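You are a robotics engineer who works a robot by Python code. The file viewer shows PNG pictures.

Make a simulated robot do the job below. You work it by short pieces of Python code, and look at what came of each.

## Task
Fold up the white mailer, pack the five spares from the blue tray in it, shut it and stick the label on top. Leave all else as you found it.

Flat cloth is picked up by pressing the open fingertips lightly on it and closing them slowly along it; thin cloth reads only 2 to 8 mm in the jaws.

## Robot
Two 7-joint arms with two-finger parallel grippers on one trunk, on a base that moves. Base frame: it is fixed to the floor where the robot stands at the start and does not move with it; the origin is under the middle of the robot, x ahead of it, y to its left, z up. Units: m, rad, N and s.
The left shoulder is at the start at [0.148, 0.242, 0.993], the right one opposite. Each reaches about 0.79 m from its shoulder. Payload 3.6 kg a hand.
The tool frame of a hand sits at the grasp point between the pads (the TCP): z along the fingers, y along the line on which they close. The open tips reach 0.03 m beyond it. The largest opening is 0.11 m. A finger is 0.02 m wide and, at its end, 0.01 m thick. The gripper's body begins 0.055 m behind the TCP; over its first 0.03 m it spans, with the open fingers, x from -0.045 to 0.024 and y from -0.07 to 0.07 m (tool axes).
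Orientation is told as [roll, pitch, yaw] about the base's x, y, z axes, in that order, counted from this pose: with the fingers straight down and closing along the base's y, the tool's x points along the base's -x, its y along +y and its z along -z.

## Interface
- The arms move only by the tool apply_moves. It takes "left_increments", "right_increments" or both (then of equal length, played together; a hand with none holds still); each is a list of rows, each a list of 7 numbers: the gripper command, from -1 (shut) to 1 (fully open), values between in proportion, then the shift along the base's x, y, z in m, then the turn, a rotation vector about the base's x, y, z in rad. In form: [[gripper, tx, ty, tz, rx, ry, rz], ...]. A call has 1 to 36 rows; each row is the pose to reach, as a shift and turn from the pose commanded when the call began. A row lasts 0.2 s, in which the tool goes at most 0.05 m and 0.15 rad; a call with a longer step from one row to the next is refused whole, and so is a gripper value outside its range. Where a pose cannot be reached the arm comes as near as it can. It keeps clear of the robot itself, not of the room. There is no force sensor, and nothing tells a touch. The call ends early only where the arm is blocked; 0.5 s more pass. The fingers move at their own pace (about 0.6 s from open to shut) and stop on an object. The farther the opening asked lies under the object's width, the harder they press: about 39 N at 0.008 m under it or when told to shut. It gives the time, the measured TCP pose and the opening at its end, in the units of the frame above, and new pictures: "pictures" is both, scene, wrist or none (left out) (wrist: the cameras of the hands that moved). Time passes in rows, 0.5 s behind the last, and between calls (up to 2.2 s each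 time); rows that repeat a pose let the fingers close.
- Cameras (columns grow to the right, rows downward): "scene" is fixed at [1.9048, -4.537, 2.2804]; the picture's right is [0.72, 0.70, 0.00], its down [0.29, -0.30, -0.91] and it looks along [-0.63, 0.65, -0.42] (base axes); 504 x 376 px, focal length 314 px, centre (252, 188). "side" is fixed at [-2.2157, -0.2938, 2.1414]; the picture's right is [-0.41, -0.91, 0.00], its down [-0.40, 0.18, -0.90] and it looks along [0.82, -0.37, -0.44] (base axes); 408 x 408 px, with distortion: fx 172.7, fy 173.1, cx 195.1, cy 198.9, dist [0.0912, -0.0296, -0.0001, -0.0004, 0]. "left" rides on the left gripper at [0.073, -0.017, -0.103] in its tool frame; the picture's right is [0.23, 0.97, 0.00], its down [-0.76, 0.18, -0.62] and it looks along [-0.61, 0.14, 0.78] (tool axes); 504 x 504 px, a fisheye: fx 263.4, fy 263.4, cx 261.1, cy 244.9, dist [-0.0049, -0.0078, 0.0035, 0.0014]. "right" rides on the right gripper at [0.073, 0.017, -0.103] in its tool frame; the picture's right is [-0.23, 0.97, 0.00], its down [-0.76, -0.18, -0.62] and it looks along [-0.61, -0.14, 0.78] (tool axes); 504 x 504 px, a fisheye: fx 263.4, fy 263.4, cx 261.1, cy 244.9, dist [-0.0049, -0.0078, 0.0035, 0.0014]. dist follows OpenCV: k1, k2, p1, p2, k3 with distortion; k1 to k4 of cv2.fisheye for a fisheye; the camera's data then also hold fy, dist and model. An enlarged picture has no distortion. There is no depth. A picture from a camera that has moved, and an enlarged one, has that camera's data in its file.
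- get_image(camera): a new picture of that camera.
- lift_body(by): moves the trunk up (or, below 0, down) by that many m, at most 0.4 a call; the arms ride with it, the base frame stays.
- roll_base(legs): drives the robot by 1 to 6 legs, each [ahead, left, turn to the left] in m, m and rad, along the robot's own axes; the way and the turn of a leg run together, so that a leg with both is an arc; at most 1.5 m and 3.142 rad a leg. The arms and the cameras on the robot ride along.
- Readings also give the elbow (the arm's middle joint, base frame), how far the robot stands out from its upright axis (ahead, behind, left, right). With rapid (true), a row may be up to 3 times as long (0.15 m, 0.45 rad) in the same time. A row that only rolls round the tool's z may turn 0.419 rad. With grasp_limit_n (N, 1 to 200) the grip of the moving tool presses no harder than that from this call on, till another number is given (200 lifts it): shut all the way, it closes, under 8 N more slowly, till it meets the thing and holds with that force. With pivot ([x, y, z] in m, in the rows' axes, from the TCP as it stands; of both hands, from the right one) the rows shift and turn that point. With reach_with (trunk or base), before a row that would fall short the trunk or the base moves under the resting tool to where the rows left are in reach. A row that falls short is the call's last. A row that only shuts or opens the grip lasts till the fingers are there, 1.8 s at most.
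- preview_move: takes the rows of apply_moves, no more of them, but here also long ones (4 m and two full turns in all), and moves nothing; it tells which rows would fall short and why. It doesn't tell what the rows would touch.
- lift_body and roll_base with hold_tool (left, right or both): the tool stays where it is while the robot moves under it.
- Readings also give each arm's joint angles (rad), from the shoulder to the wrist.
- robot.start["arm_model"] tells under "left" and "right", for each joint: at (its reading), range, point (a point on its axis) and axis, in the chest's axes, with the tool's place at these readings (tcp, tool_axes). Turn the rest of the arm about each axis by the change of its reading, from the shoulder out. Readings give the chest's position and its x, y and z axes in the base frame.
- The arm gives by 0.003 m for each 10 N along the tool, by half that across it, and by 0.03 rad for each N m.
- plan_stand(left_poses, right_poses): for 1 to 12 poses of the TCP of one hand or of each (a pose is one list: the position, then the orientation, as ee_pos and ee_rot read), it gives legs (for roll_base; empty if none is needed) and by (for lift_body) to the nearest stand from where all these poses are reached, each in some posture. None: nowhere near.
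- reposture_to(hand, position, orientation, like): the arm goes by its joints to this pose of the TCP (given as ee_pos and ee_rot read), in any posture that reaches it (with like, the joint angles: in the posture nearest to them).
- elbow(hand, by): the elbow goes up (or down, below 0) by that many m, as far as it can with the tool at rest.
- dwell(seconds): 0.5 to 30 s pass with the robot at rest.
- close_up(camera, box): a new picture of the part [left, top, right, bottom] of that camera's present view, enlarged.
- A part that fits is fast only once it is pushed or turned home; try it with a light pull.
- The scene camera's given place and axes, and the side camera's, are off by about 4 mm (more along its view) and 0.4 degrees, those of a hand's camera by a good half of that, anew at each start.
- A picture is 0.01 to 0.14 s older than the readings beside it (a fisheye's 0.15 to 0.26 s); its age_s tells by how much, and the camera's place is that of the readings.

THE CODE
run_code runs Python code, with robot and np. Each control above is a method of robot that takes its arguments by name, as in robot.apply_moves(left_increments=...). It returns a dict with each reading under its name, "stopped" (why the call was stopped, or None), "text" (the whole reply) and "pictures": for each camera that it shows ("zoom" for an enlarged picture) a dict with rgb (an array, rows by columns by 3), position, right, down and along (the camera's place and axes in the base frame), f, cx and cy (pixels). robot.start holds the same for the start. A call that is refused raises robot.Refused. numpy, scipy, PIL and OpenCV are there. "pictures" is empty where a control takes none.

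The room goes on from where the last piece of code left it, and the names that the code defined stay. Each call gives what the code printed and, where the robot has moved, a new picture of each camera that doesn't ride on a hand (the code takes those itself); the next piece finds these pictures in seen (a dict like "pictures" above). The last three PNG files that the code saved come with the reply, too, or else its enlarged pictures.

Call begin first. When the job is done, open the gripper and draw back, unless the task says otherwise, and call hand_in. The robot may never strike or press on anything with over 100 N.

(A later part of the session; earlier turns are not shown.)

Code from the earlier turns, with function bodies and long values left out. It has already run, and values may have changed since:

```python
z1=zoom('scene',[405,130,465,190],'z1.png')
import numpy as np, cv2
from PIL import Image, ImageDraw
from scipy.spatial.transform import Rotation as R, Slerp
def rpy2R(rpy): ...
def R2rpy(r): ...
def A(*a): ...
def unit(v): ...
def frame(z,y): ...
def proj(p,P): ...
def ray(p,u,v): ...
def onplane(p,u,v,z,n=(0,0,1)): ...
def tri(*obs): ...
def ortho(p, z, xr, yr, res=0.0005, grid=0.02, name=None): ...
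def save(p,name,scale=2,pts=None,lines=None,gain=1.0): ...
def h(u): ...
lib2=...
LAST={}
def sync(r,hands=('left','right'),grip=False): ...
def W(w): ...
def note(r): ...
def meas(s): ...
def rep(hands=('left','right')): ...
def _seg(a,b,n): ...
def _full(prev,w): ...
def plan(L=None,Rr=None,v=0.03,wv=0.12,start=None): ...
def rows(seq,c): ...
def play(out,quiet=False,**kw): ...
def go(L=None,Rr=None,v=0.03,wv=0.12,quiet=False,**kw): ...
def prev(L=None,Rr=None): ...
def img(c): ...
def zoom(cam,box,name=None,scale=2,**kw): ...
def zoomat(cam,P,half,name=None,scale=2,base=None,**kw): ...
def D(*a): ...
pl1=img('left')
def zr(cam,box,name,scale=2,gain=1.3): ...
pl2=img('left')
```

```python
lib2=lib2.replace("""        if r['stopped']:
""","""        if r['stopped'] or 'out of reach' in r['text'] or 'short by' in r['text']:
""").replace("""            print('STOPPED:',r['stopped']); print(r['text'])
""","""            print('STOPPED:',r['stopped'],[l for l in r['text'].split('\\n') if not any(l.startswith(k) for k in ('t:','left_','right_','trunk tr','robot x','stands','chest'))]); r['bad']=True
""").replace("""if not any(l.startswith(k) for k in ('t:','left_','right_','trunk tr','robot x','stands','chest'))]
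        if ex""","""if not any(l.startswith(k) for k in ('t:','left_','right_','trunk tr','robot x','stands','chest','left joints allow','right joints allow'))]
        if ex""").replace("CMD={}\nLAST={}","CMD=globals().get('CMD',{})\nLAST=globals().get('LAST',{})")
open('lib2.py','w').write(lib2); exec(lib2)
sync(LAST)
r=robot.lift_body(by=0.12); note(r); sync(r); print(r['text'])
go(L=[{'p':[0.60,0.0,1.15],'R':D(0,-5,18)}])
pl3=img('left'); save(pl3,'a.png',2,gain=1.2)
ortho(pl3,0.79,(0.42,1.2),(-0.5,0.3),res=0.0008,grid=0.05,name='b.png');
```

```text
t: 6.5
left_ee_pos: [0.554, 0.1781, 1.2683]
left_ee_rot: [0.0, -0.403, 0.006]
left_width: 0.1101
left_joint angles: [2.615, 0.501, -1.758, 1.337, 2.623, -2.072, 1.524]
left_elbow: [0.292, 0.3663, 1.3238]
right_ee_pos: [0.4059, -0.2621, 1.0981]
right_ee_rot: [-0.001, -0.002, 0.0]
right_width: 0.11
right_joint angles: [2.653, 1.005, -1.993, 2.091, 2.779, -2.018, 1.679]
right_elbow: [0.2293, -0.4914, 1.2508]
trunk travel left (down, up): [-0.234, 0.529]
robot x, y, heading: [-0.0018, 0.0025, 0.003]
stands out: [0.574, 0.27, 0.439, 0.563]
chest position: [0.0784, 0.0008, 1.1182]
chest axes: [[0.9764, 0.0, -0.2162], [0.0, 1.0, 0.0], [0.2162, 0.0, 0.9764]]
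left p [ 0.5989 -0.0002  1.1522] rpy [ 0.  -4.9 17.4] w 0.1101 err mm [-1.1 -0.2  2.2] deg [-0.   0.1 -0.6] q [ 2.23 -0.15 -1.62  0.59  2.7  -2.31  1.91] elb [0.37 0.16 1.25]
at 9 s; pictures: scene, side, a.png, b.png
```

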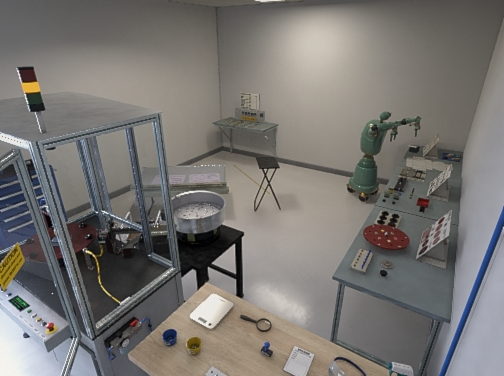

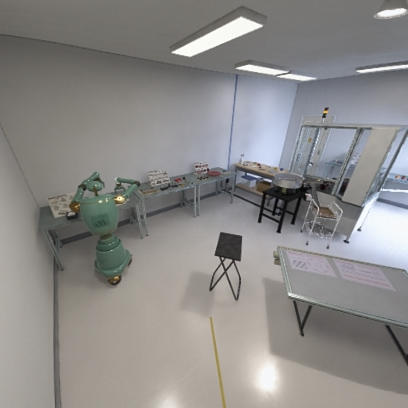

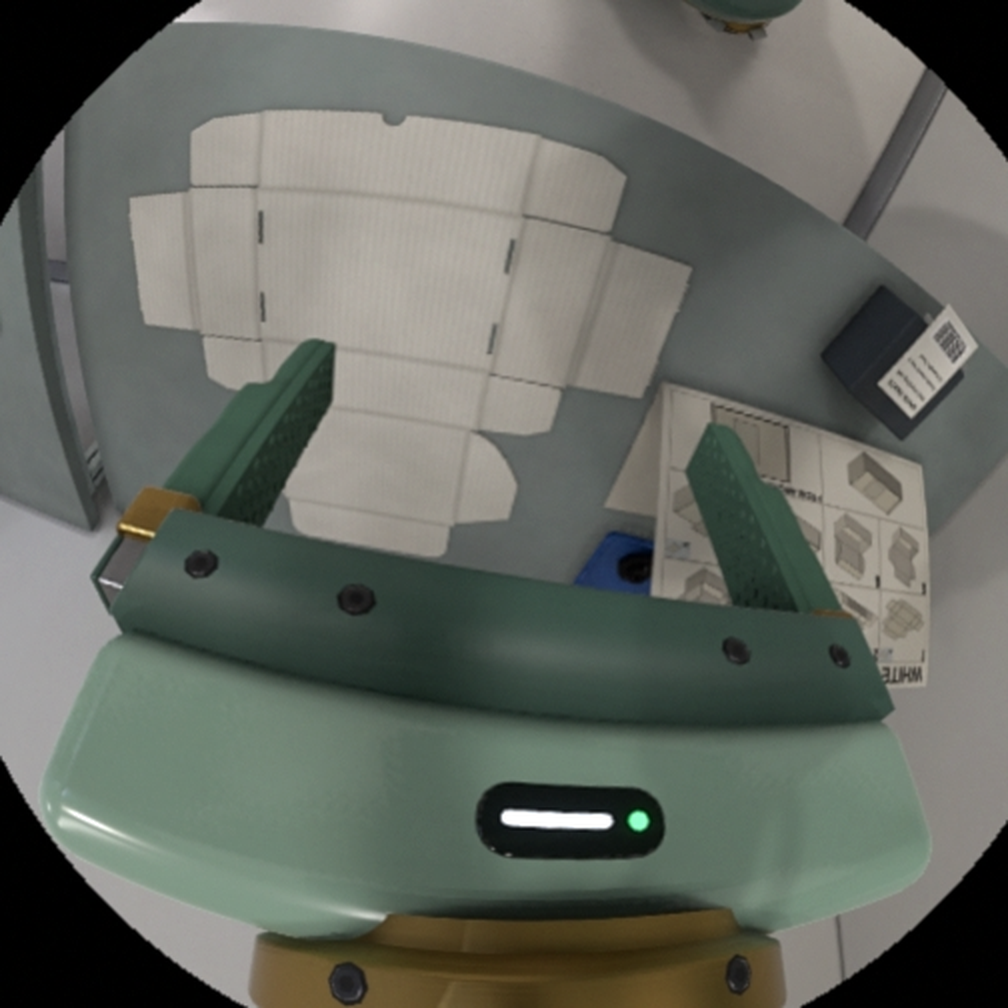

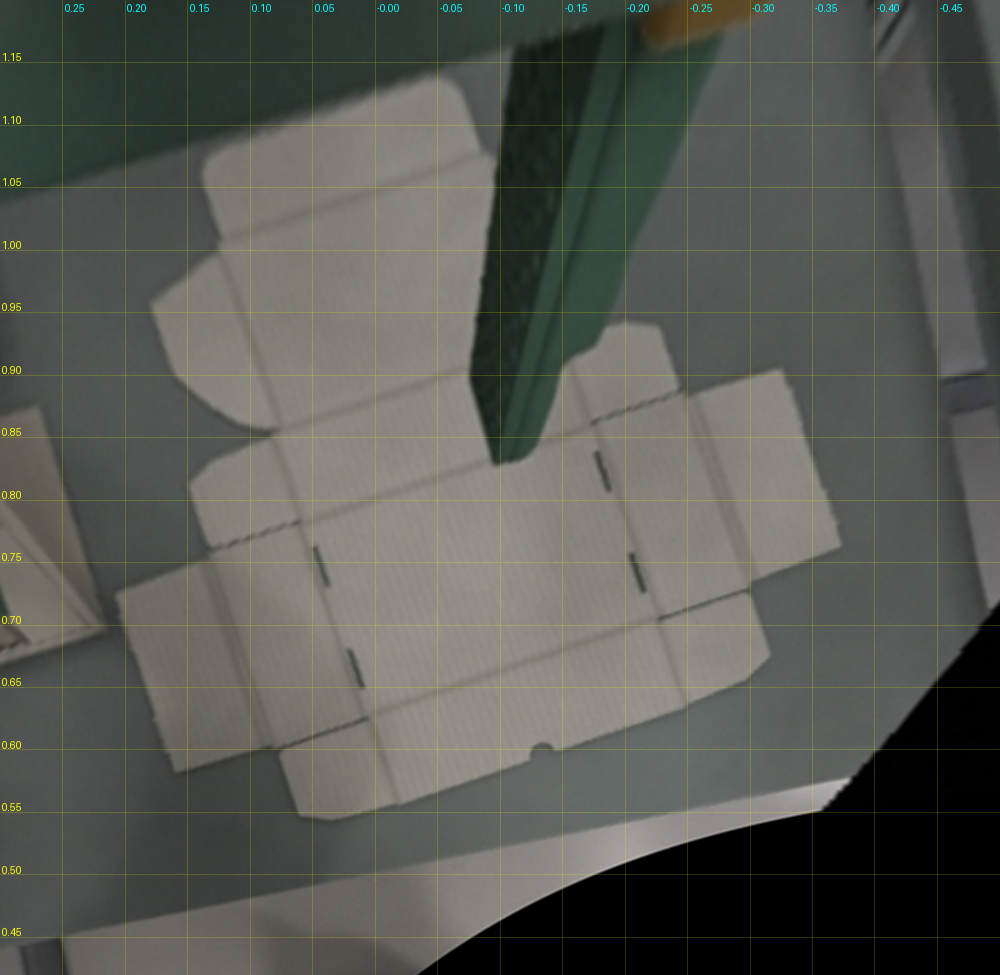

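```python
pairs={'slotL_near':((351,150),(511,256)),'slotL_far':((378,226),(492,338)),'slotR_near':((161,208),(261,226)),'slotR_far':((196,265),(263,307)),
'Lflap_near':((535,92),(691,268)),'Lflap_far':((551,239),(642,398)),'Rflap_near':((68,228),(130,199)),'Rflap_far':((127,308),(144,323)),'wingL':((483,384),(514,518)),'board_bl':((566,216),(664,383)),'board_br':((955,267),(921,463)),'board_tr':((967,554),(927,686))}
for k,(a,b) in pairs.items(): print(k,tri((pl2,h(a[0]),h(a[1])),(pl3,h(b[0]),h(b[1]))))
for k,uv in {'tray1':(583,360),'tray2':(818,397),'tray3':(827,315),'tray4':(603,286),'stand':(541,363),'wallcorner':(860,277),'benchcorner':(205,180)}.items(): print(k,onplane(z1,h(uv[0]),h(uv[1]),0.78))
print(tri((pl2,h(560),h(553)),(z1,h(556),h(133))), tri((pl2,h(967),h(554)),(z1,h(545),h(44))))
```

```text
slotL_near (array([0.6663, 0.0178, 0.7852]), [0.0007, 0.0007])
slotL_far (array([0.7522, 0.0455, 0.7801]), [0.0012, 0.0012])
slotR_near (array([ 0.7455, -0.2114,  0.7827]), [0.0012, 0.0012])
slotR_far (array([ 0.8303, -0.1835,  0.7807]), [0.0011, 0.0011])
Lflap_near (array([0.5853, 0.1647, 0.7798]), [0.0008, 0.0008])
Lflap_far (array([0.7285, 0.2143, 0.7824]), [0.0007, 0.0007])
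Rflap_near (array([ 0.7681, -0.3735,  0.7865]), [0.0017, 0.0017])
Rflap_far (array([ 0.9191, -0.3333,  0.7765]), [0.0025, 0.0025])
wingL (array([0.9505, 0.1857, 0.7937]), [0.0021, 0.0021])
board_bl (array([0.6993, 0.2213, 0.7832]), [0.0003, 0.0003])
board_br (array([0.572 , 0.6305, 0.7796]), [0.001, 0.001])
board_tr (array([0.7169, 0.6679, 1.0477]), [0.0006, 0.0006])
tray1 [0.893  0.3994 0.78  ]
tray2 [1.1181 0.446  0.78  ]
tray3 [1.0516 0.7738 0.78  ]
tray4 [0.8298 0.7089 0.78  ]
stand [0.8618 0.3549 0.78  ]
wallcorner [1.0431 0.9633 0.78  ]
benchcorner [0.327  0.8281 0.78  ]
(array([0.8353, 0.2658, 1.0574]), [0.0062, 0.0062]) (array([0.7133, 0.6613, 1.057 ]), [0.0074, 0.0074])
at 9 s; pictures: none, as the robot has not moved
```

```python
e1=onplane(pl3,h(180),h(22),0.78); e2=onplane(pl3,h(550),h(77),0.78); e3=onplane(pl3,h(850),h(228),0.78); print(e1,e2,e3, np.degrees(np.arctan2(e1[0]-e3[0],e3[1]-e1[1])))
go(L={'p':[0.45,0.18,1.10],'R':D(0,-5,0)})
r=robot.roll_base(legs=[[0.05,-0.19,0.0],[0,0,0.193],[0.19,-0.04,0]]); note(r); sync(r); print(r['text'])
zoom('scene',[345,110,465,200],'a.png')
pl4=img('left'); save(pl4,'b.png',2,gain=1.2)
```

```text
[ 0.578  -0.3784  0.78  ] [ 0.5078 -0.0383  0.78  ] [0.4444 0.2682 0.78  ] 11.679372502783176
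left p [0.4455 0.1807 1.1008] rpy [-0.1 -5.  -0.1] w 0.1101 err mm [-4.5  0.7  0.8] deg [-0.1  0.  -0.1] q [ 2.18  0.77 -1.47  1.97  2.69 -2.2   2.03] elb [0.32 0.44 1.22]
t: 16.4
left_ee_pos: [0.6439, 0.0647, 1.1001]
left_ee_rot: [-0.001, -0.082, 0.188]
left_width: 0.1101
left_joint angles: [2.185, 0.768, -1.477, 1.97, 2.69, -2.204, 2.026]
left_elbow: [0.4699, 0.2939, 1.2141]
right_ee_pos: [0.6864, -0.3774, 1.0984]
right_ee_rot: [-0.002, -0.005, 0.19]
right_width: 0.11
right_joint angles: [2.63, 1.009, -1.976, 2.093, 2.77, -2.021, 1.686]
right_elbow: [0.5574, -0.6358, 1.2518]
trunk travel left (down, up): [-0.235, 0.528]
robot x, y, heading: [0.2385, -0.1943, 0.186]
stands out: [0.486, 0.321, 0.502, 0.563]
chest position: [0.3151, -0.1814, 1.1218]
chest axes: [[0.9596, 0.1842, -0.2125], [-0.1885, 0.9821, 0.0], [0.2087, 0.04, 0.9772]]
at 16 s; pictures: scene, side, a.png, b.png
```

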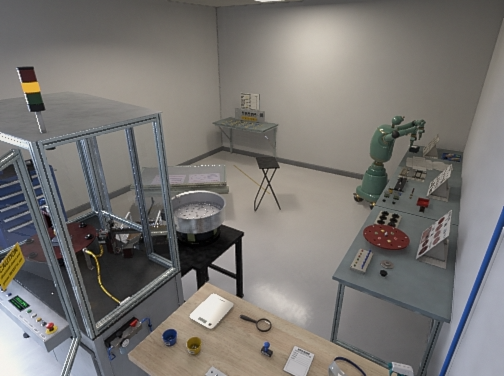

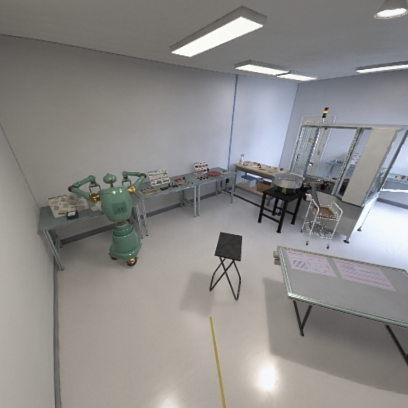

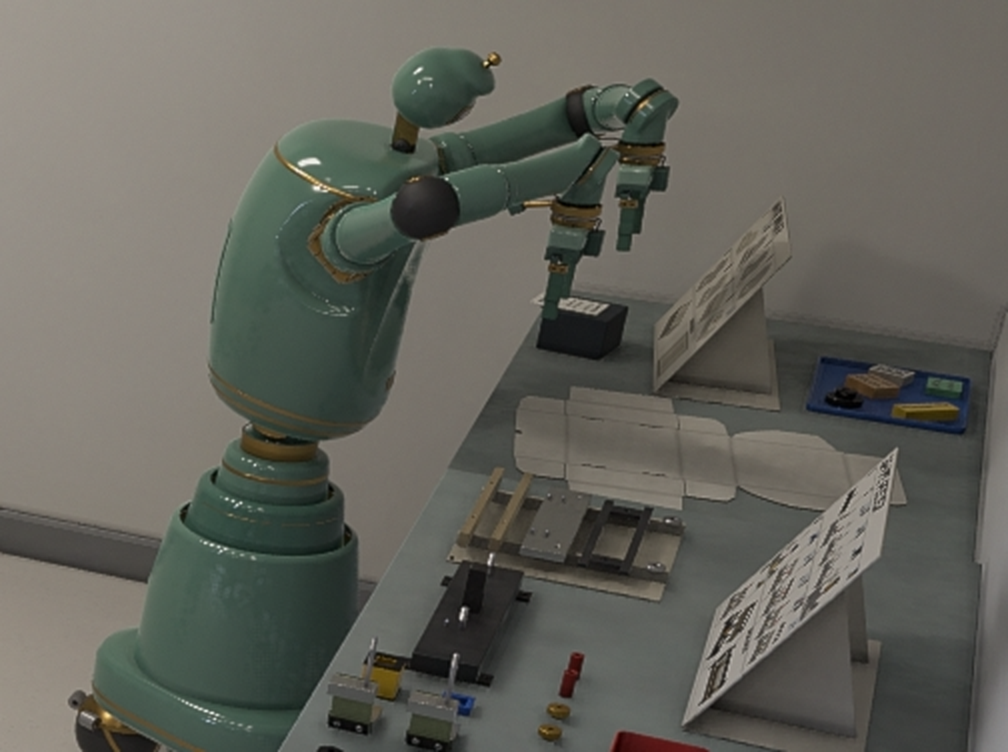

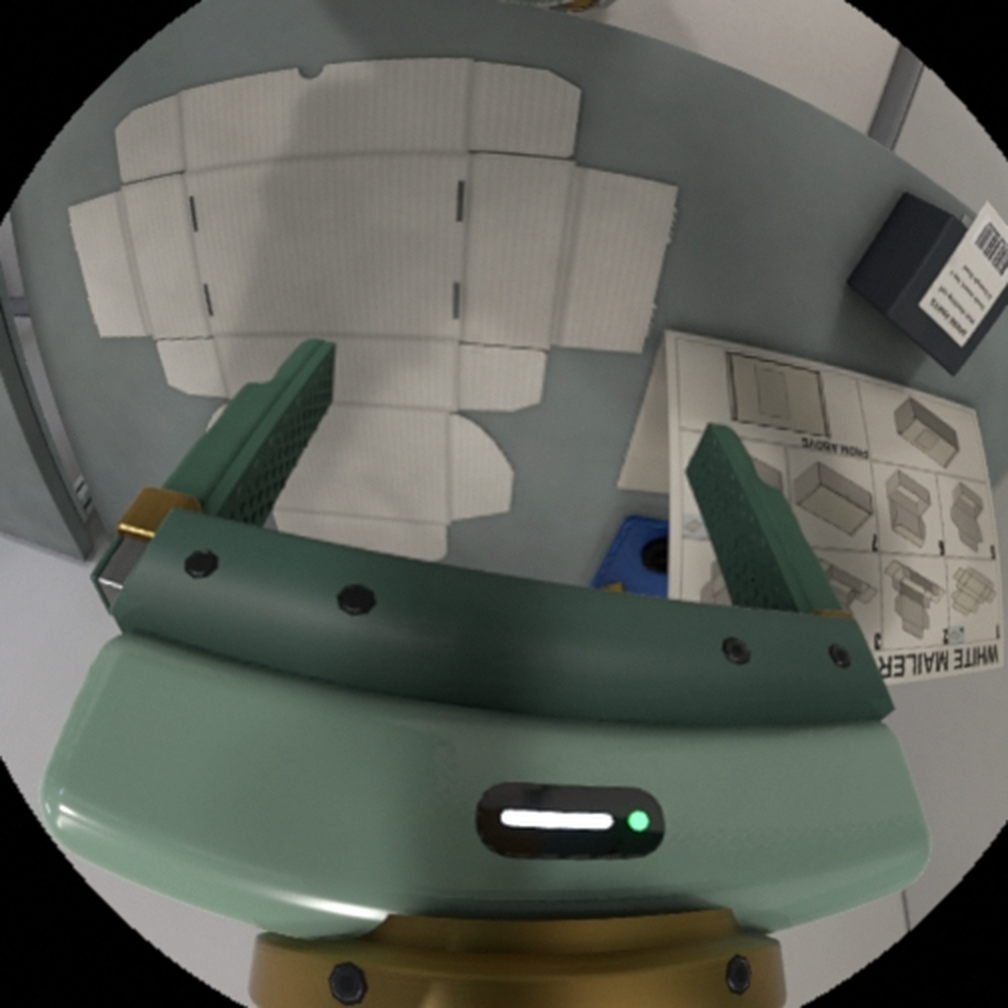

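```python
class Fr:
    def __init__(s,x,y,yaw,z=0.78): s.o=A(x,y,z); s.yaw=yaw; s.Rz=R.from_euler('z',yaw,degrees=True)
    def p(s,*a):
        a=np.array(a[0] if len(a)==1 else a,float); return s.o+s.Rz.apply(a)
    def v(s,*a):
        a=np.array(a[0] if len(a)==1 else a,float); return s.Rz.apply(a)
    def inv(s,P): return s.Rz.inv().apply(np.array(P,float)-s.o)
    def D(s,*a): return s.Rz*D(*a)
    def F(s,z,y): return s.Rz*frame(z,y)
    def __repr__(s): return 'Fr(%.4f,%.4f,%.2f,%.4f)'%(s.o[0],s.o[1],s.yaw,s.o[2])
B=Fr(0.7485,-0.083,18.6)
T=Fr(0.500,0.0,11.68)
go(L={'d':T.v(-0.05,-0.06,0)},Rr={'d':T.v(-0.03,0,0)})
r=robot.roll_base(legs=[[0.06,0.02,0.017]]); note(r); sync(r); print(r['robot x, y, heading'])
views=[]
for (x,y,z),rpy in [((-0.06,0.03,0.2),(0,0,0)),((-0.03,0.08,0.2),(-10,0,-35)),((0.0,0.12,0.2),(-5,0,-70)),((-0.05,-0.03,0.22),(0,0,25)),((-0.1,0.0,0.14),(0,-20,0)),((0.02,0.0,0.24),(0,15,-10))]:
    r=go(L={'p':B.p(x,y,z),'R':B.D(*rpy)},v=0.04); robot.dwell(seconds=0.5)
    g=robot.get_image(camera='left'); p=g['pictures']['left']; r=robot.dwell(seconds=0.5); note(r)
    views.append(('left',p,meas('left')))
Image.fromarray(np.vstack([np.hstack([v[1]['rgb'] for v in views[:3]]),np.hstack([v[1]['rgb'] for v in views[3:6]])])).save('a.png')
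```

```text
left p [ 0.605  -0.004   1.1026] rpy [-0.1 -4.8 10.8] w 0.1101 err mm [-2.1  0.2  2.5] deg [ 0.  -0.1 -0. ] q [ 2.26  0.63 -1.49  2.08  2.7  -2.07  2.19] elb [0.49 0.26 1.24]
right p [ 0.656  -0.3828  1.0991] rpy [-0.1 -0.4 10.9] w 0.11 err mm [-1.   0.7  0.7] deg [ 0.1 -0.1  0. ] q [ 2.69  1.06 -1.98  2.2   2.81 -2.03  1.75] elb [ 0.54 -0.65  1.25]
[0.289, -0.1653, 0.205]
left p [ 0.6813 -0.0735  0.9793] rpy [ 0.   0.1 18.5] w 0.1101 err mm [-0.8  0.2 -0.7] deg [-0.   0.1 -0.1] q [ 1.99  0.28 -1.6   1.96  2.34 -1.84  2.37] elb [0.62 0.21 1.18]
left p [ 0.6942 -0.0166  0.9795] rpy [-10.    0.2 -16.6] w 0.1101 err mm [-0.4  0.1 -0.5] deg [ 0.   0.2 -0.2] q [ 1.76  0.52 -1.38  1.99  2.36 -1.95  1.63] elb [0.59 0.28 1.12]
left p [0.7101 0.0287 0.9812] rpy [ -5.1  -0.1 -51.2] w 0.1101 err mm [-0.1 -2.   1.2] deg [-0.2  0.   0.2] q [ 1.71  0.56 -1.31  1.93  2.46 -2.22  1.07] elb [0.58 0.29 1.11]
left p [ 0.7114 -0.129   1.0008] rpy [-0.1  0.1 43.4] w 0.1101 err mm [ 0.7 -1.6  0.8] deg [-0.1  0.  -0.2] q [ 2.12  0.08 -1.68  1.7   2.42 -1.74  2.67] elb [0.63 0.15 1.22]
left p [ 0.6527 -0.1188  0.9204] rpy [  0.  -19.9  18.9] w 0.1101 err mm [-1.  -3.9  0.4] deg [-0.   0.1  0.3] q [ 2.04  0.01 -1.84  2.12  1.9  -1.71  2.77] elb [0.64 0.13 1.2 ]
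left p [ 0.7673 -0.0807  1.0185] rpy [-0.5 15.5  8.4] w 0.1101 err mm [-0.2 -4.1 -1.5] deg [-0.5  0.4 -0.1] q [ 2.01  0.1  -1.66  1.3   2.76 -2.07  1.85] elb [0.64 0.15 1.19]
at 38 s; pictures: scene, side, a.png
```

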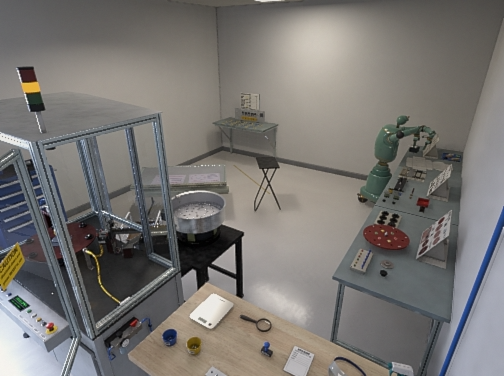

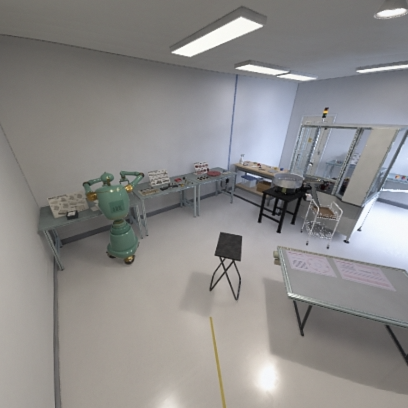

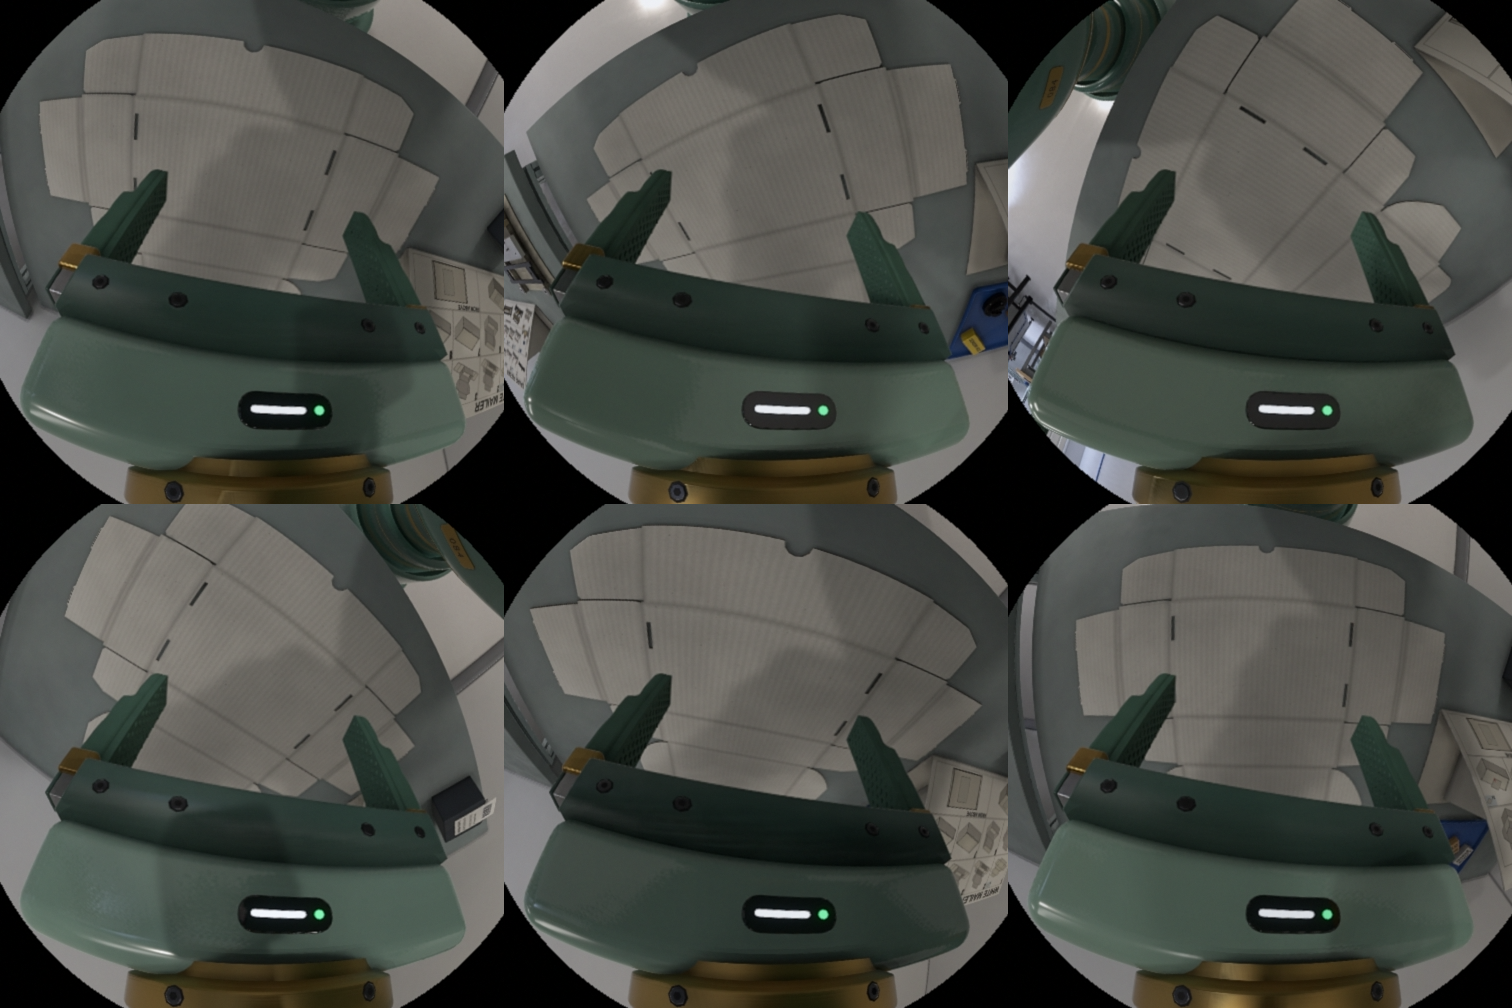

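```python
go(L={'p':B.p(-0.08,0.26,0.24),'R':B.D(0,0,0)},v=0.04)
for (x,y,z),rpy in [((-0.06,-0.03,0.2),(0,0,0)),((-0.03,-0.08,0.2),(10,0,35)),((0.0,-0.12,0.2),(5,0,70)),((-0.05,0.0,0.22),(0,0,-25)),((-0.1,0.0,0.14),(0,-20,0)),((0.02,0.0,0.24),(0,15,10))]:
    r=go(Rr={'p':B.p(x,y,z),'R':B.D(*rpy)},v=0.04); robot.dwell(seconds=0.5)
    g=robot.get_image(camera='right'); p=g['pictures']['right']; r=robot.dwell(seconds=0.5); note(r)
    views.append(('right',p,meas('right')))
Image.fromarray(np.vstack([np.hstack([v[1]['rgb'] for v in views[6:9]]),np.hstack([v[1]['rgb'] for v in views[9:12]])])).save('a.png')
for s,p,(tp,tr) in views:
    print(s,tr.inv().apply(p['position']-tp),tr.inv().apply(p['along']),tr.inv().apply(p['right']))
```

```text
left p [0.5873 0.1375 1.0203] rpy [ 0.1  0.  18.6] w 0.1101 err mm [-2.4 -0.4  0.3] deg [0.1 0.  0. ] q [ 2.14  1.1  -1.64  2.4   2.53 -1.99  2.08] elb [0.43 0.38 1.19]
right p [ 0.701  -0.1283  0.9827] rpy [ 0.1  0.  18.6] w 0.11 err mm [-0.2  2.3  2.7] deg [ 0.1  0.  -0. ] q [ 2.22  0.35 -1.89  2.01  2.33 -1.5   1.86] elb [ 0.72 -0.41  1.25]
right p [ 0.7439 -0.1681  0.9828] rpy [10.1  0.1 53.7] w 0.11 err mm [-1.7  0.3  2.8] deg [-0.   0.1  0.1] q [ 2.01  0.58 -1.73  1.91  2.4  -1.66  1.06] elb [ 0.73 -0.47  1.19]
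right p [ 0.7876 -0.1941  0.9818] rpy [ 5.2  0.1 88.4] w 0.11 err mm [0.8 2.6 1.8] deg [-0.1  0.2 -0.3] q [ 1.94  0.6  -1.65  1.81  2.41 -1.9   0.48] elb [ 0.73 -0.47  1.17]
right p [ 0.7006 -0.0982  1.002 ] rpy [ 0.  -0.1 -6.5] w 0.11 err mm [-0.5  0.7  2. ] deg [-0.  -0.1 -0.1] q [ 2.35  0.23 -1.96  1.91  2.46 -1.42  2.2 ] elb [ 0.7  -0.37  1.29]
right p [ 0.6551 -0.1135  0.9232] rpy [  0.2 -20.1  18.6] w 0.11 err mm [1.4 1.4 3.2] deg [ 0.2 -0.   0.1] q [ 2.3   0.13 -2.06  2.32  1.7  -1.26  2.44] elb [ 0.71 -0.34  1.27]
right p [ 0.7664 -0.0754  1.0221] rpy [ 0.1 15.  28.8] w 0.11 err mm [-1.1  1.2  2.1] deg [0.1 0.1 0.2] q [ 2.22  0.09 -1.92  1.34  2.88 -1.92  1.44] elb [ 0.72 -0.32  1.24]
left [ 0.0705 -0.0169 -0.1042] [-0.6061  0.1428  0.7825] [ 0.2291  0.9734 -0.0004]
left [ 0.071  -0.016  -0.1029] [-0.6071  0.1413  0.7819] [0.2286 0.9735 0.0017]
left [ 0.0721 -0.0155 -0.1047] [-0.6064  0.1424  0.7823] [ 0.2275  0.9737 -0.0009]
left [ 0.0731 -0.0166 -0.1024] [-0.6078  0.1432  0.7811] [ 0.2266  0.974  -0.0022]
left [ 0.0713 -0.0169 -0.1033] [-0.6051  0.1422  0.7833] [ 0.2275  0.9738 -0.0011]
left [ 0.0712 -0.0148 -0.1064] [-0.6075  0.1423  0.7815] [ 0.2242  0.9745 -0.0032]
right [ 0.073   0.0162 -0.1026] [-0.6061 -0.1423  0.7826] [-0.2282  0.9736  0.0004]
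right [ 0.0716  0.0161 -0.1029] [-0.6087 -0.1404  0.7809] [-0.2262  0.9741 -0.0011]
right [ 0.0742  0.0174 -0.1027] [-0.6067 -0.1413  0.7823] [-0.2254  0.9743  0.0013]
right [ 0.0721  0.0174 -0.1023] [-0.6064 -0.1413  0.7825] [-0.2273  0.9738 -0.0003]
right [ 0.0748  0.0164 -0.1019] [-0.6069 -0.139   0.7825] [-0.2248  0.9744 -0.0013]
right [ 0.0718  0.015  -0.1034] [-0.6085 -0.1402  0.781 ] [-0.2248  0.9744 -0.0002]
at 58 s; pictures: scene, side, a.png
```

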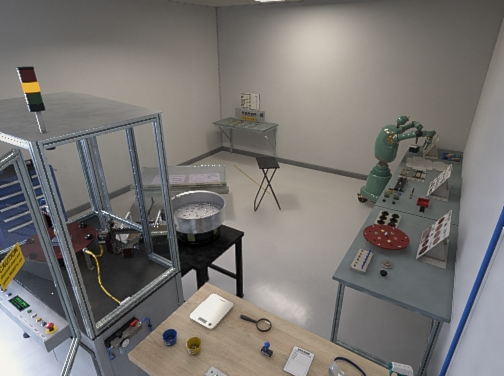

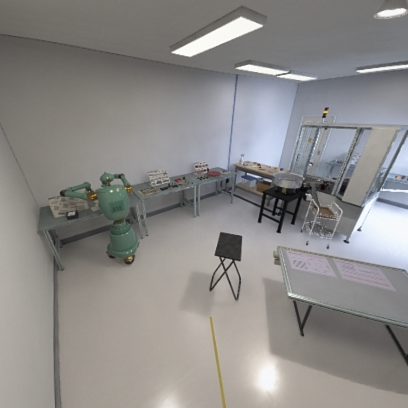

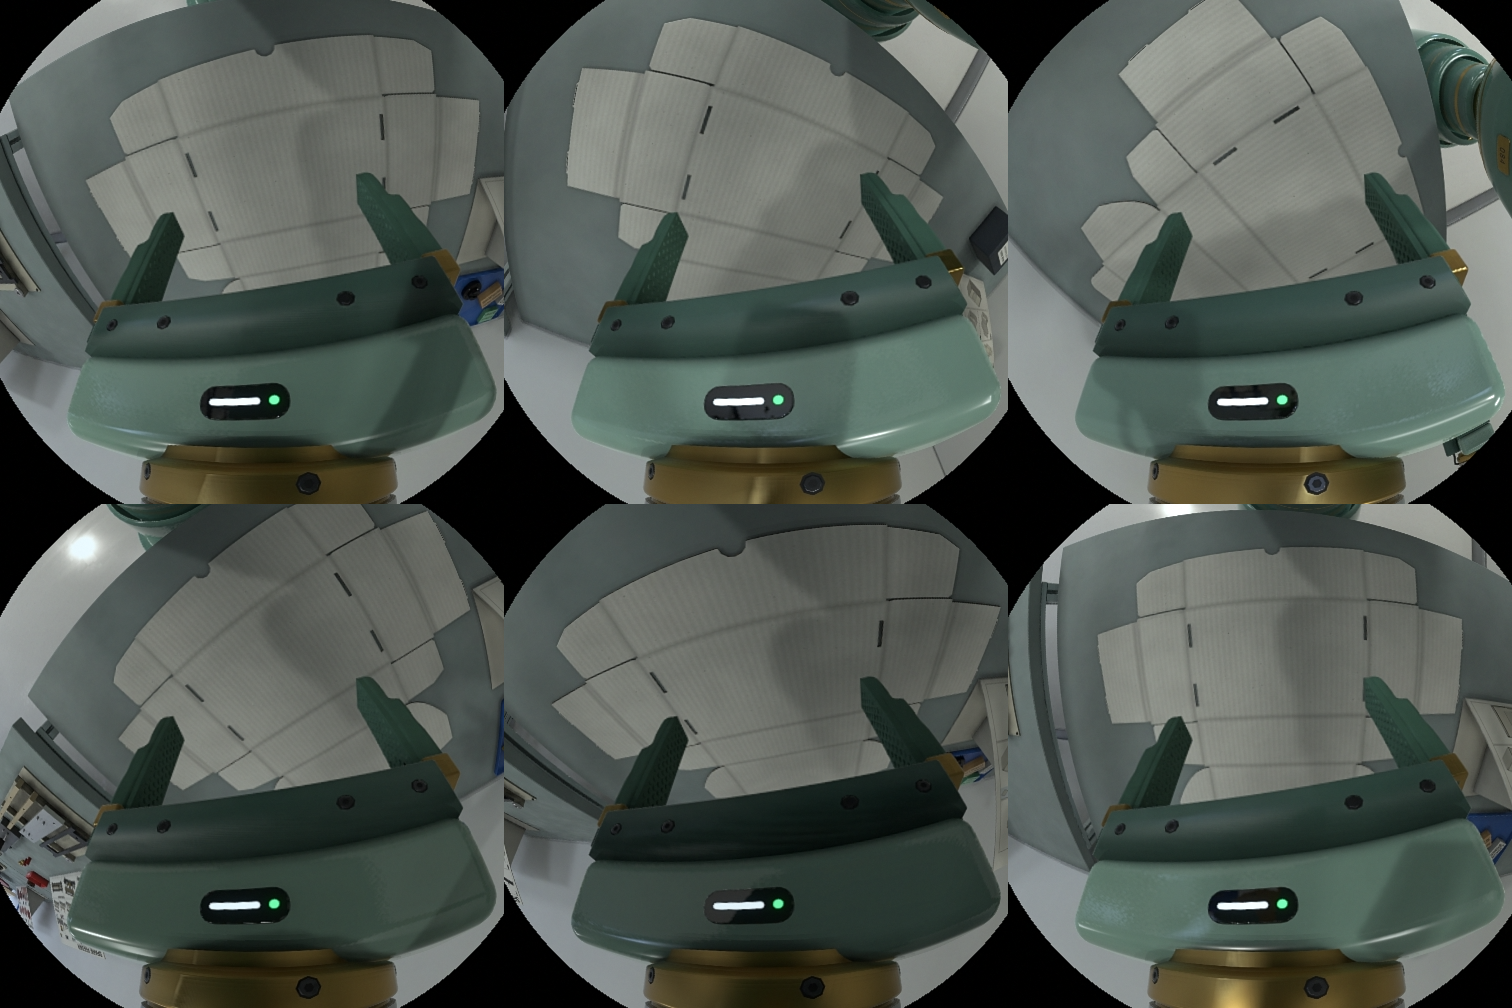

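```python
from scipy import ndimage as ndi
from scipy.optimize import least_squares
def patch(p,F,xr,yr,z=0.002,res=0.0005):
    xs=np.arange(xr[1],xr[0],-res); ys=np.arange(yr[1],yr[0],-res)
    X,Y=np.meshgrid(xs,ys,indexing='ij')
    P=F.p(np.c_[X.ravel(),Y.ravel(),np.full(X.size,z)])
    uv=proj(p,P).astype(np.float32)
    return cv2.remap(p['rgb'],uv[:,0].reshape(X.shape),uv[:,1].reshape(X.shape),cv2.INTER_CUBIC),X,Y
def orthoF(p,F,xr,yr,z=0.002,res=0.0005,grid=0.02,name=None,gain=1.3):
    im,X,Y=patch(p,F,xr,yr,z,res)
    im=Image.fromarray(np.clip(im*float(gain),0,255).astype(np.uint8))
    if grid:
        d=ImageDraw.Draw(im,'RGBA')
        for x in np.arange(np.ceil(xr[0]/grid)*grid,xr[1],grid):
            v=(xr[1]-x)/res; d.line([(0,v),(im.width,v)],fill=(255,0,0,50)); d.text((2,v-11),'%.0f'%(x*1000),fill=(255,0,0,255))
        for y in np.arange(np.ceil(yr[0]/grid)*grid,yr[1],grid):
            u=(yr[1]-y)/res; d.line([(u,0),(u,im.height)],fill=(0,0,255,50)); d.text((u+2,2),'%.0f'%(y*1000),fill=(0,0,255,255))
    if name: im.save(name)
    return im
def findslot(p,F,cx,cy,mx=0.03,my=0.014):
    im,X,Y=patch(p,F,(cx-mx,cx+mx),(cy-my,cy+my))
    g=im.astype(float).mean(2); med=np.median(g)
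    if (g<0.55*med).mean()>0.16 or med<50: return None
    if np.mean((im[...,1].astype(float)-im[...,0])>14)>0.02: return None
    d=np.clip(med*0.82-g,0,None); lab,n=ndi.label(d>0)
    if n==0: return None
    k=1+np.argmax(ndi.sum(d,lab,range(1,n+1))); m=lab==k
    ln=X[m].max()-X[m].min()
    if not(0.026<ln<0.04): return None
    w=d*m
    return A((X*w).sum()/w.sum(),(Y*w).sum()/w.sum(),0.002)
S0=[(-0.044,0.121),(0.044,0.121),(-0.044,-0.121),(0.044,-0.121)]
obs=[]
for i,(s,p,_) in enumerate(views):
    for j,(cx,cy) in enumerate(S0):
        q=findslot(p,B,cx,cy)
        if q is not None:
            obs.append((i,j,proj(p,B.p(q))[0])); print(i,j,(q[:2]*1000).round(1),end=' | ')
    print()
def corr(p,c):
    M=np.c_[p['right'],p['down'],p['along']]
    M2=M@R.from_rotvec(c[3:6]).as_matrix()
    return dict(p,position=p['position']+M@c[:3],right=M2[:,0],down=M2[:,1],along=M2[:,2])
def res(x):
    cs={'left':x[0:6],'right':x[6:12]}; P=np.c_[x[12:20].reshape(4,2),np.full(4,x[20])]; e=x[21:].reshape(-1,6)
    out=[]
    for i,j,uv in obs:
        out+=list((proj(corr(views[i][1],cs[views[i][0]]+e[i]),P[j])[0]-uv)/0.3)
    sg=A(.002,.002,.003,.005,.005,.005)
    return np.r_[out,x[0:6]/sg,x[6:12]/sg,(e/A(.0007,.0007,.0007,.0015,.0015,.0015)).ravel()]
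x0=np.r_[np.zeros(12),np.array([B.p(a,b,0)[:2] for a,b in S0]).ravel(),0.782,np.zeros(6*len(views))]
sol=least_squares(res,x0); x=sol.x
print(x[:6],x[6:12],x[12:21]); print('rms px',0.3*np.sqrt(np.mean(sol.fun[:2*len(obs)]**2)),'cost',sol.cost, len(obs))
cov=np.linalg.inv(sol.jac.T@sol.jac); print(np.sqrt(np.diag(cov))[:21])
```

```text
0 0 [-44.3 120. ] | 0 1 [ 43.1 120.2] | 0 2 [ -43.2 -121.9] | 
1 0 [-43.9 120.9] | 1 1 [ 44.1 121.1] | 1 3 [  44.3 -121.3] | 
2 0 [-44.2 118.7] | 2 1 [ 43.3 118.9] | 2 2 [ -43.3 -124.1] | 2 3 [  44.2 -124.3] | 
3 0 [-46.2 121.1] | 3 1 [ 42.5 121.1] | 3 2 [ -45.6 -121.2] | 3 3 [  42.9 -121. ] | 
4 0 [-44.5 120.9] | 4 1 [ 43.6 121.1] | 4 2 [ -43.4 -122.4] | 
5 0 [-43.8 121.5] | 5 1 [ 44.8 121.6] | 5 2 [ -42.7 -122.2] | 
6 0 [-43.5 118.7] | 6 2 [ -41.6 -121.9] | 6 3 [  44.9 -121.5] | 
7 1 [ 42.9 122.3] | 7 2 [ -43.2 -119.2] | 7 3 [  44.4 -118.7] | 
8 0 [-45.3 120.4] | 8 2 [ -43.9 -119.8] | 8 3 [  43.  -119.2] | 
9 0 [-43.3 118. ] | 9 1 [ 44.3 118.8] | 9 2 [ -41.  -122.8] | 9 3 [  45.7 -122.3] | 
10 0 [-43.2 120. ] | 10 2 [ -41.7 -120.9] | 
11 0 [-41.5 119.6] | 11 2 [ -39.5 -120.8] | 11 3 [  47.2 -120.4] | 
[-0.0009 -0.0016 -0.      0.0003  0.0003  0.0002] [-0.0014 -0.0013 -0.0033  0.0019 -0.0012  0.0028] [ 0.667   0.0161  0.7504  0.0444  0.7453 -0.2137  0.8284 -0.1856  0.7808]
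rms px 0.12515014753537324 cost 13.735932668530907 38
[0.0011 0.0011 0.0018 0.0024 0.0029 0.0029 0.0011 0.0011 0.0018 0.0027 0.003  0.003  0.0009 0.0008 0.0007 0.0009 0.0007 0.001  0.0007 0.0008 0.0012]
at 58 s; pictures: none, as the robot has not moved
```

```python
CAL={'left':x[:6].copy(),'right':x[6:12].copy()}
SL=x[12:20].reshape(4,2); c=SL.mean(0); d=(SL[0]+SL[1]-SL[2]-SL[3])/2
B=Fr(c[0],c[1],np.degrees(np.arctan2(-d[0],d[1])),0.779); print(B, np.linalg.norm(d), np.linalg.norm(SL[0]-SL[1]))
def img(c):
    p=robot.get_image(camera=c)['pictures'][c]
    return corr(p,CAL[c]) if c in CAL else p
def zoom(cam,box,name=None,scale=2,**kw):
    p=robot.close_up(camera=cam,box=[float(b) for b in box])['pictures']['zoom']
    if cam in CAL: p=corr(p,CAL[cam])
    if name: save(p,name,scale,**kw)
    return p
pr=img('right')
pz=zoomat('right',B.p(0,0.2,0),75); orthoF(pz,B,(-0.17,0.17),(0.08,0.32),res=0.0003,grid=0.01,name='a.png')
pz=zoomat('right',B.p(0,-0.2,0),75); orthoF(pz,B,(-0.17,0.17),(-0.32,-0.08),res=0.0003,grid=0.01,name='b.png')
go(Rr={'p':B.p(0.14,-0.02,0.2),'R':B.D(0,-15,10)},v=0.04)
pz=zoomat('right',B.p(0.27,0,0),110); orthoF(pz,B,(0.06,0.42),(-0.22,0.22),res=0.0004,grid=0.01,name='c.png');
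```

```text
Fr(0.7478,-0.0847,18.78,0.7790) 0.2428248426706319 0.08808716168119647
right p [ 0.8867 -0.0585  0.9815] rpy [  0.1 -14.8  28.8] w 0.11 err mm [-0.   0.1  2.5] deg [-0.   0.2  0. ] q [ 2.02  0.19 -1.8   1.33  2.1  -1.52  1.28] elb [ 0.74 -0.35  1.19]
at 59 s; pictures: scene, side, a.png, b.png, c.png
```

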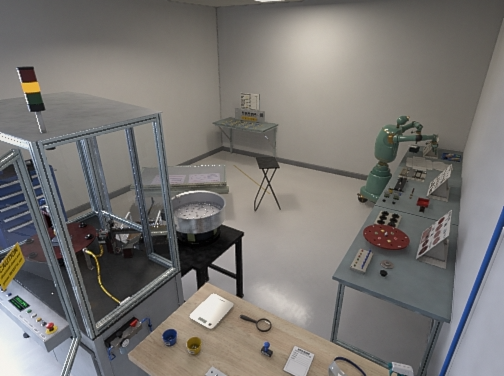

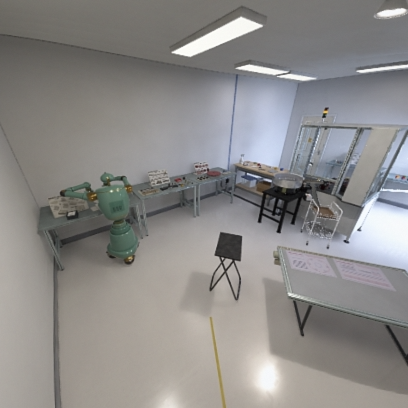

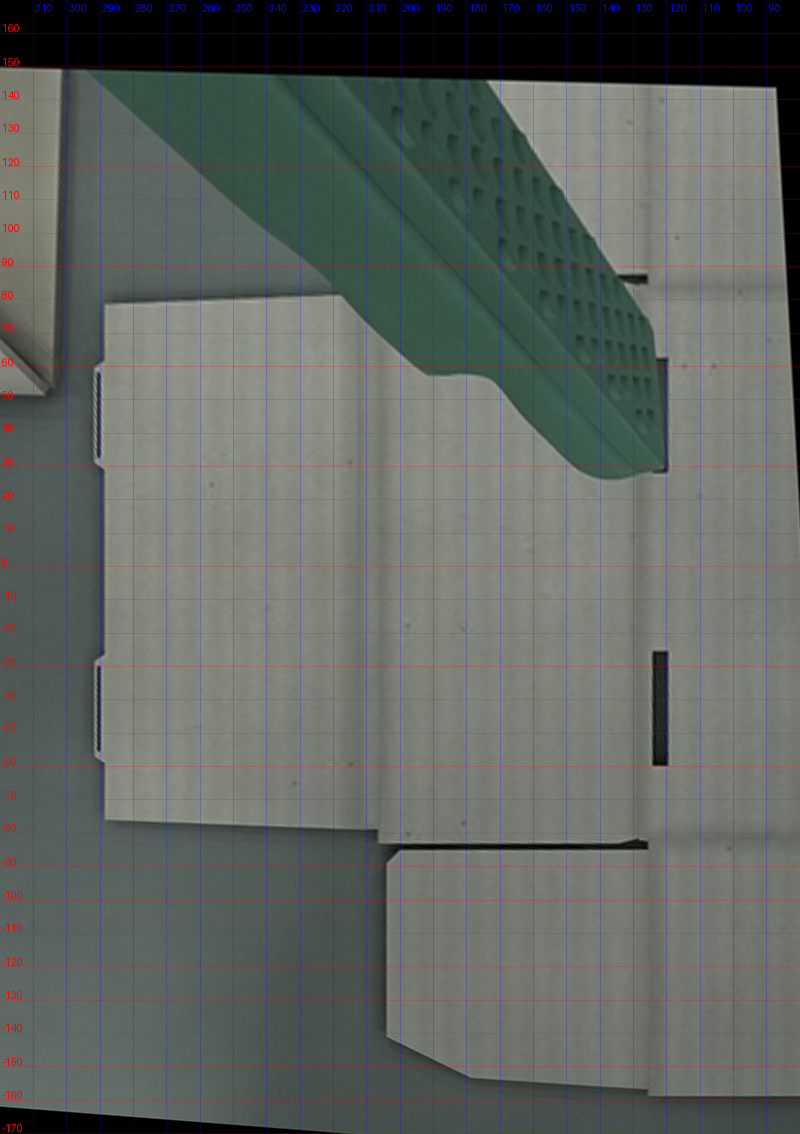

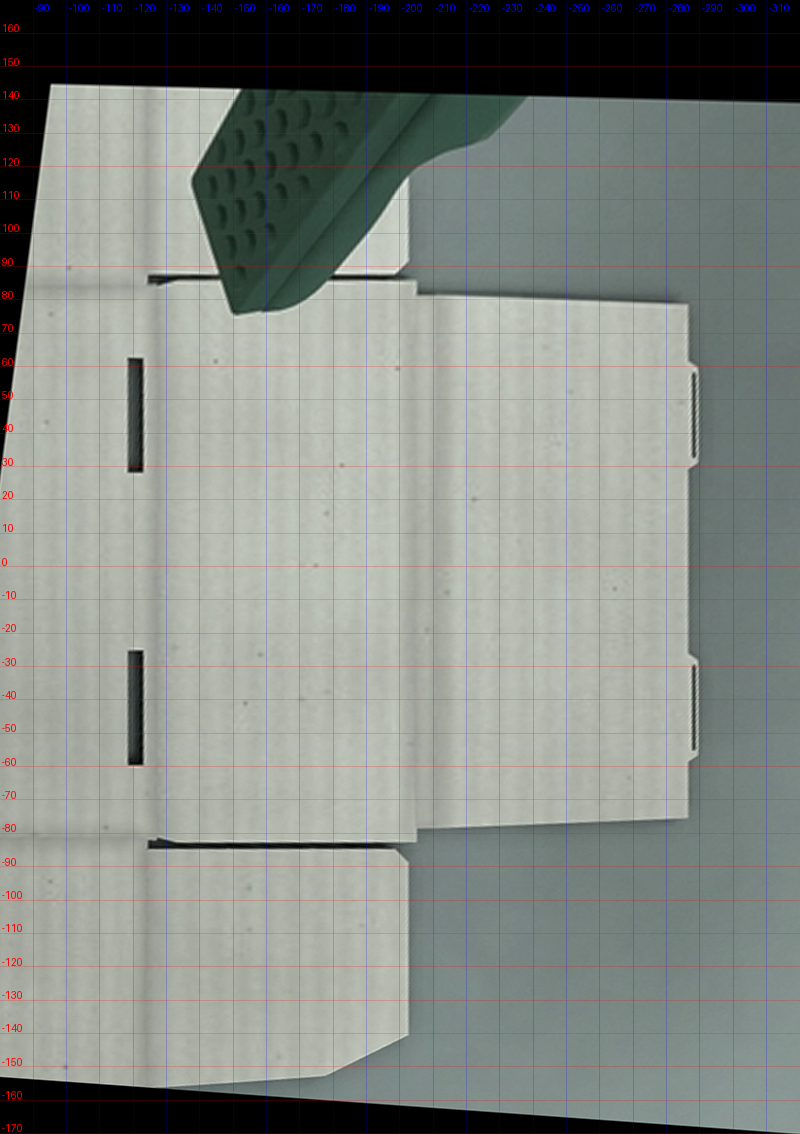

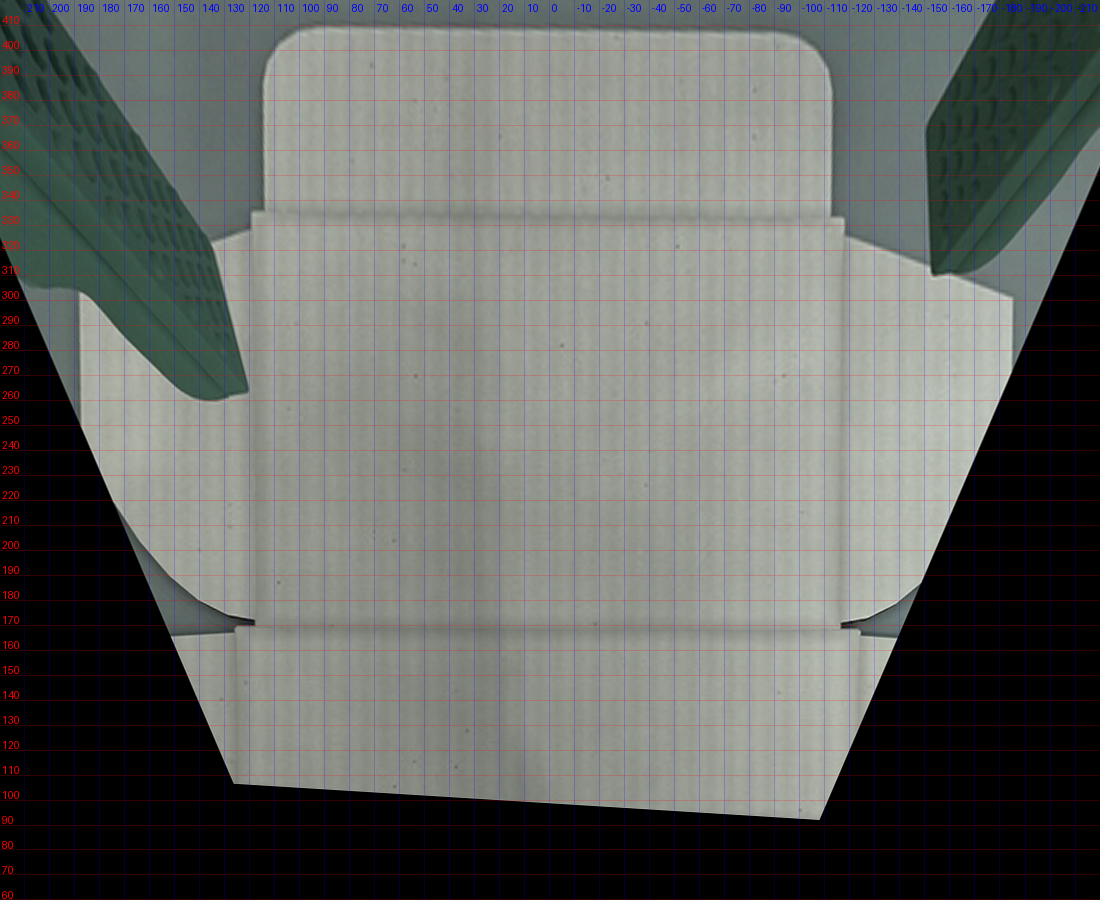

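```python
robot.dwell(seconds=1)
pz=zoomat('right',B.p(0.27,0,0),120); orthoF(pz,B,(0.06,0.42),(-0.22,0.22),res=0.0004,grid=0.01,name='c.png');
prev(Rr=[{'p':B.p(-0.05,-0.2,0.2),'R':B.D(0,-30,40)},{'p':B.p(-0.13,-0.24,0.08),'R':B.D(0,-45,45)}])
go(Rr=[{'p':B.p(-0.05,-0.2,0.2),'R':B.D(0,-30,40)},{'p':B.p(-0.13,-0.24,0.08),'R':B.D(0,-45,45)}],v=0.04); robot.dwell(seconds=1)
pr=img('right'); print(B.inv(pr['position']))
Image.fromarray(pr['rgb']).rotate(180).resize((1008,1008),Image.LANCZOS).save('a.png')
zr('right',[100,60,360,320],'b.png');
```

```text
every row is in reach
right p [ 0.7036 -0.3535  0.8621] rpy [  0.  -44.9  64. ] w 0.11 err mm [1.7 0.3 3.1] deg [-0.1  0.   0.2] q [ 1.58  1.69 -1.92  2.46  1.37 -0.5  -0.02] elb [ 0.49 -0.69  1.11]
[-0.2302 -0.3197  0.1028]
at 65 s; pictures: scene, side, c.png, a.png, b.png
```

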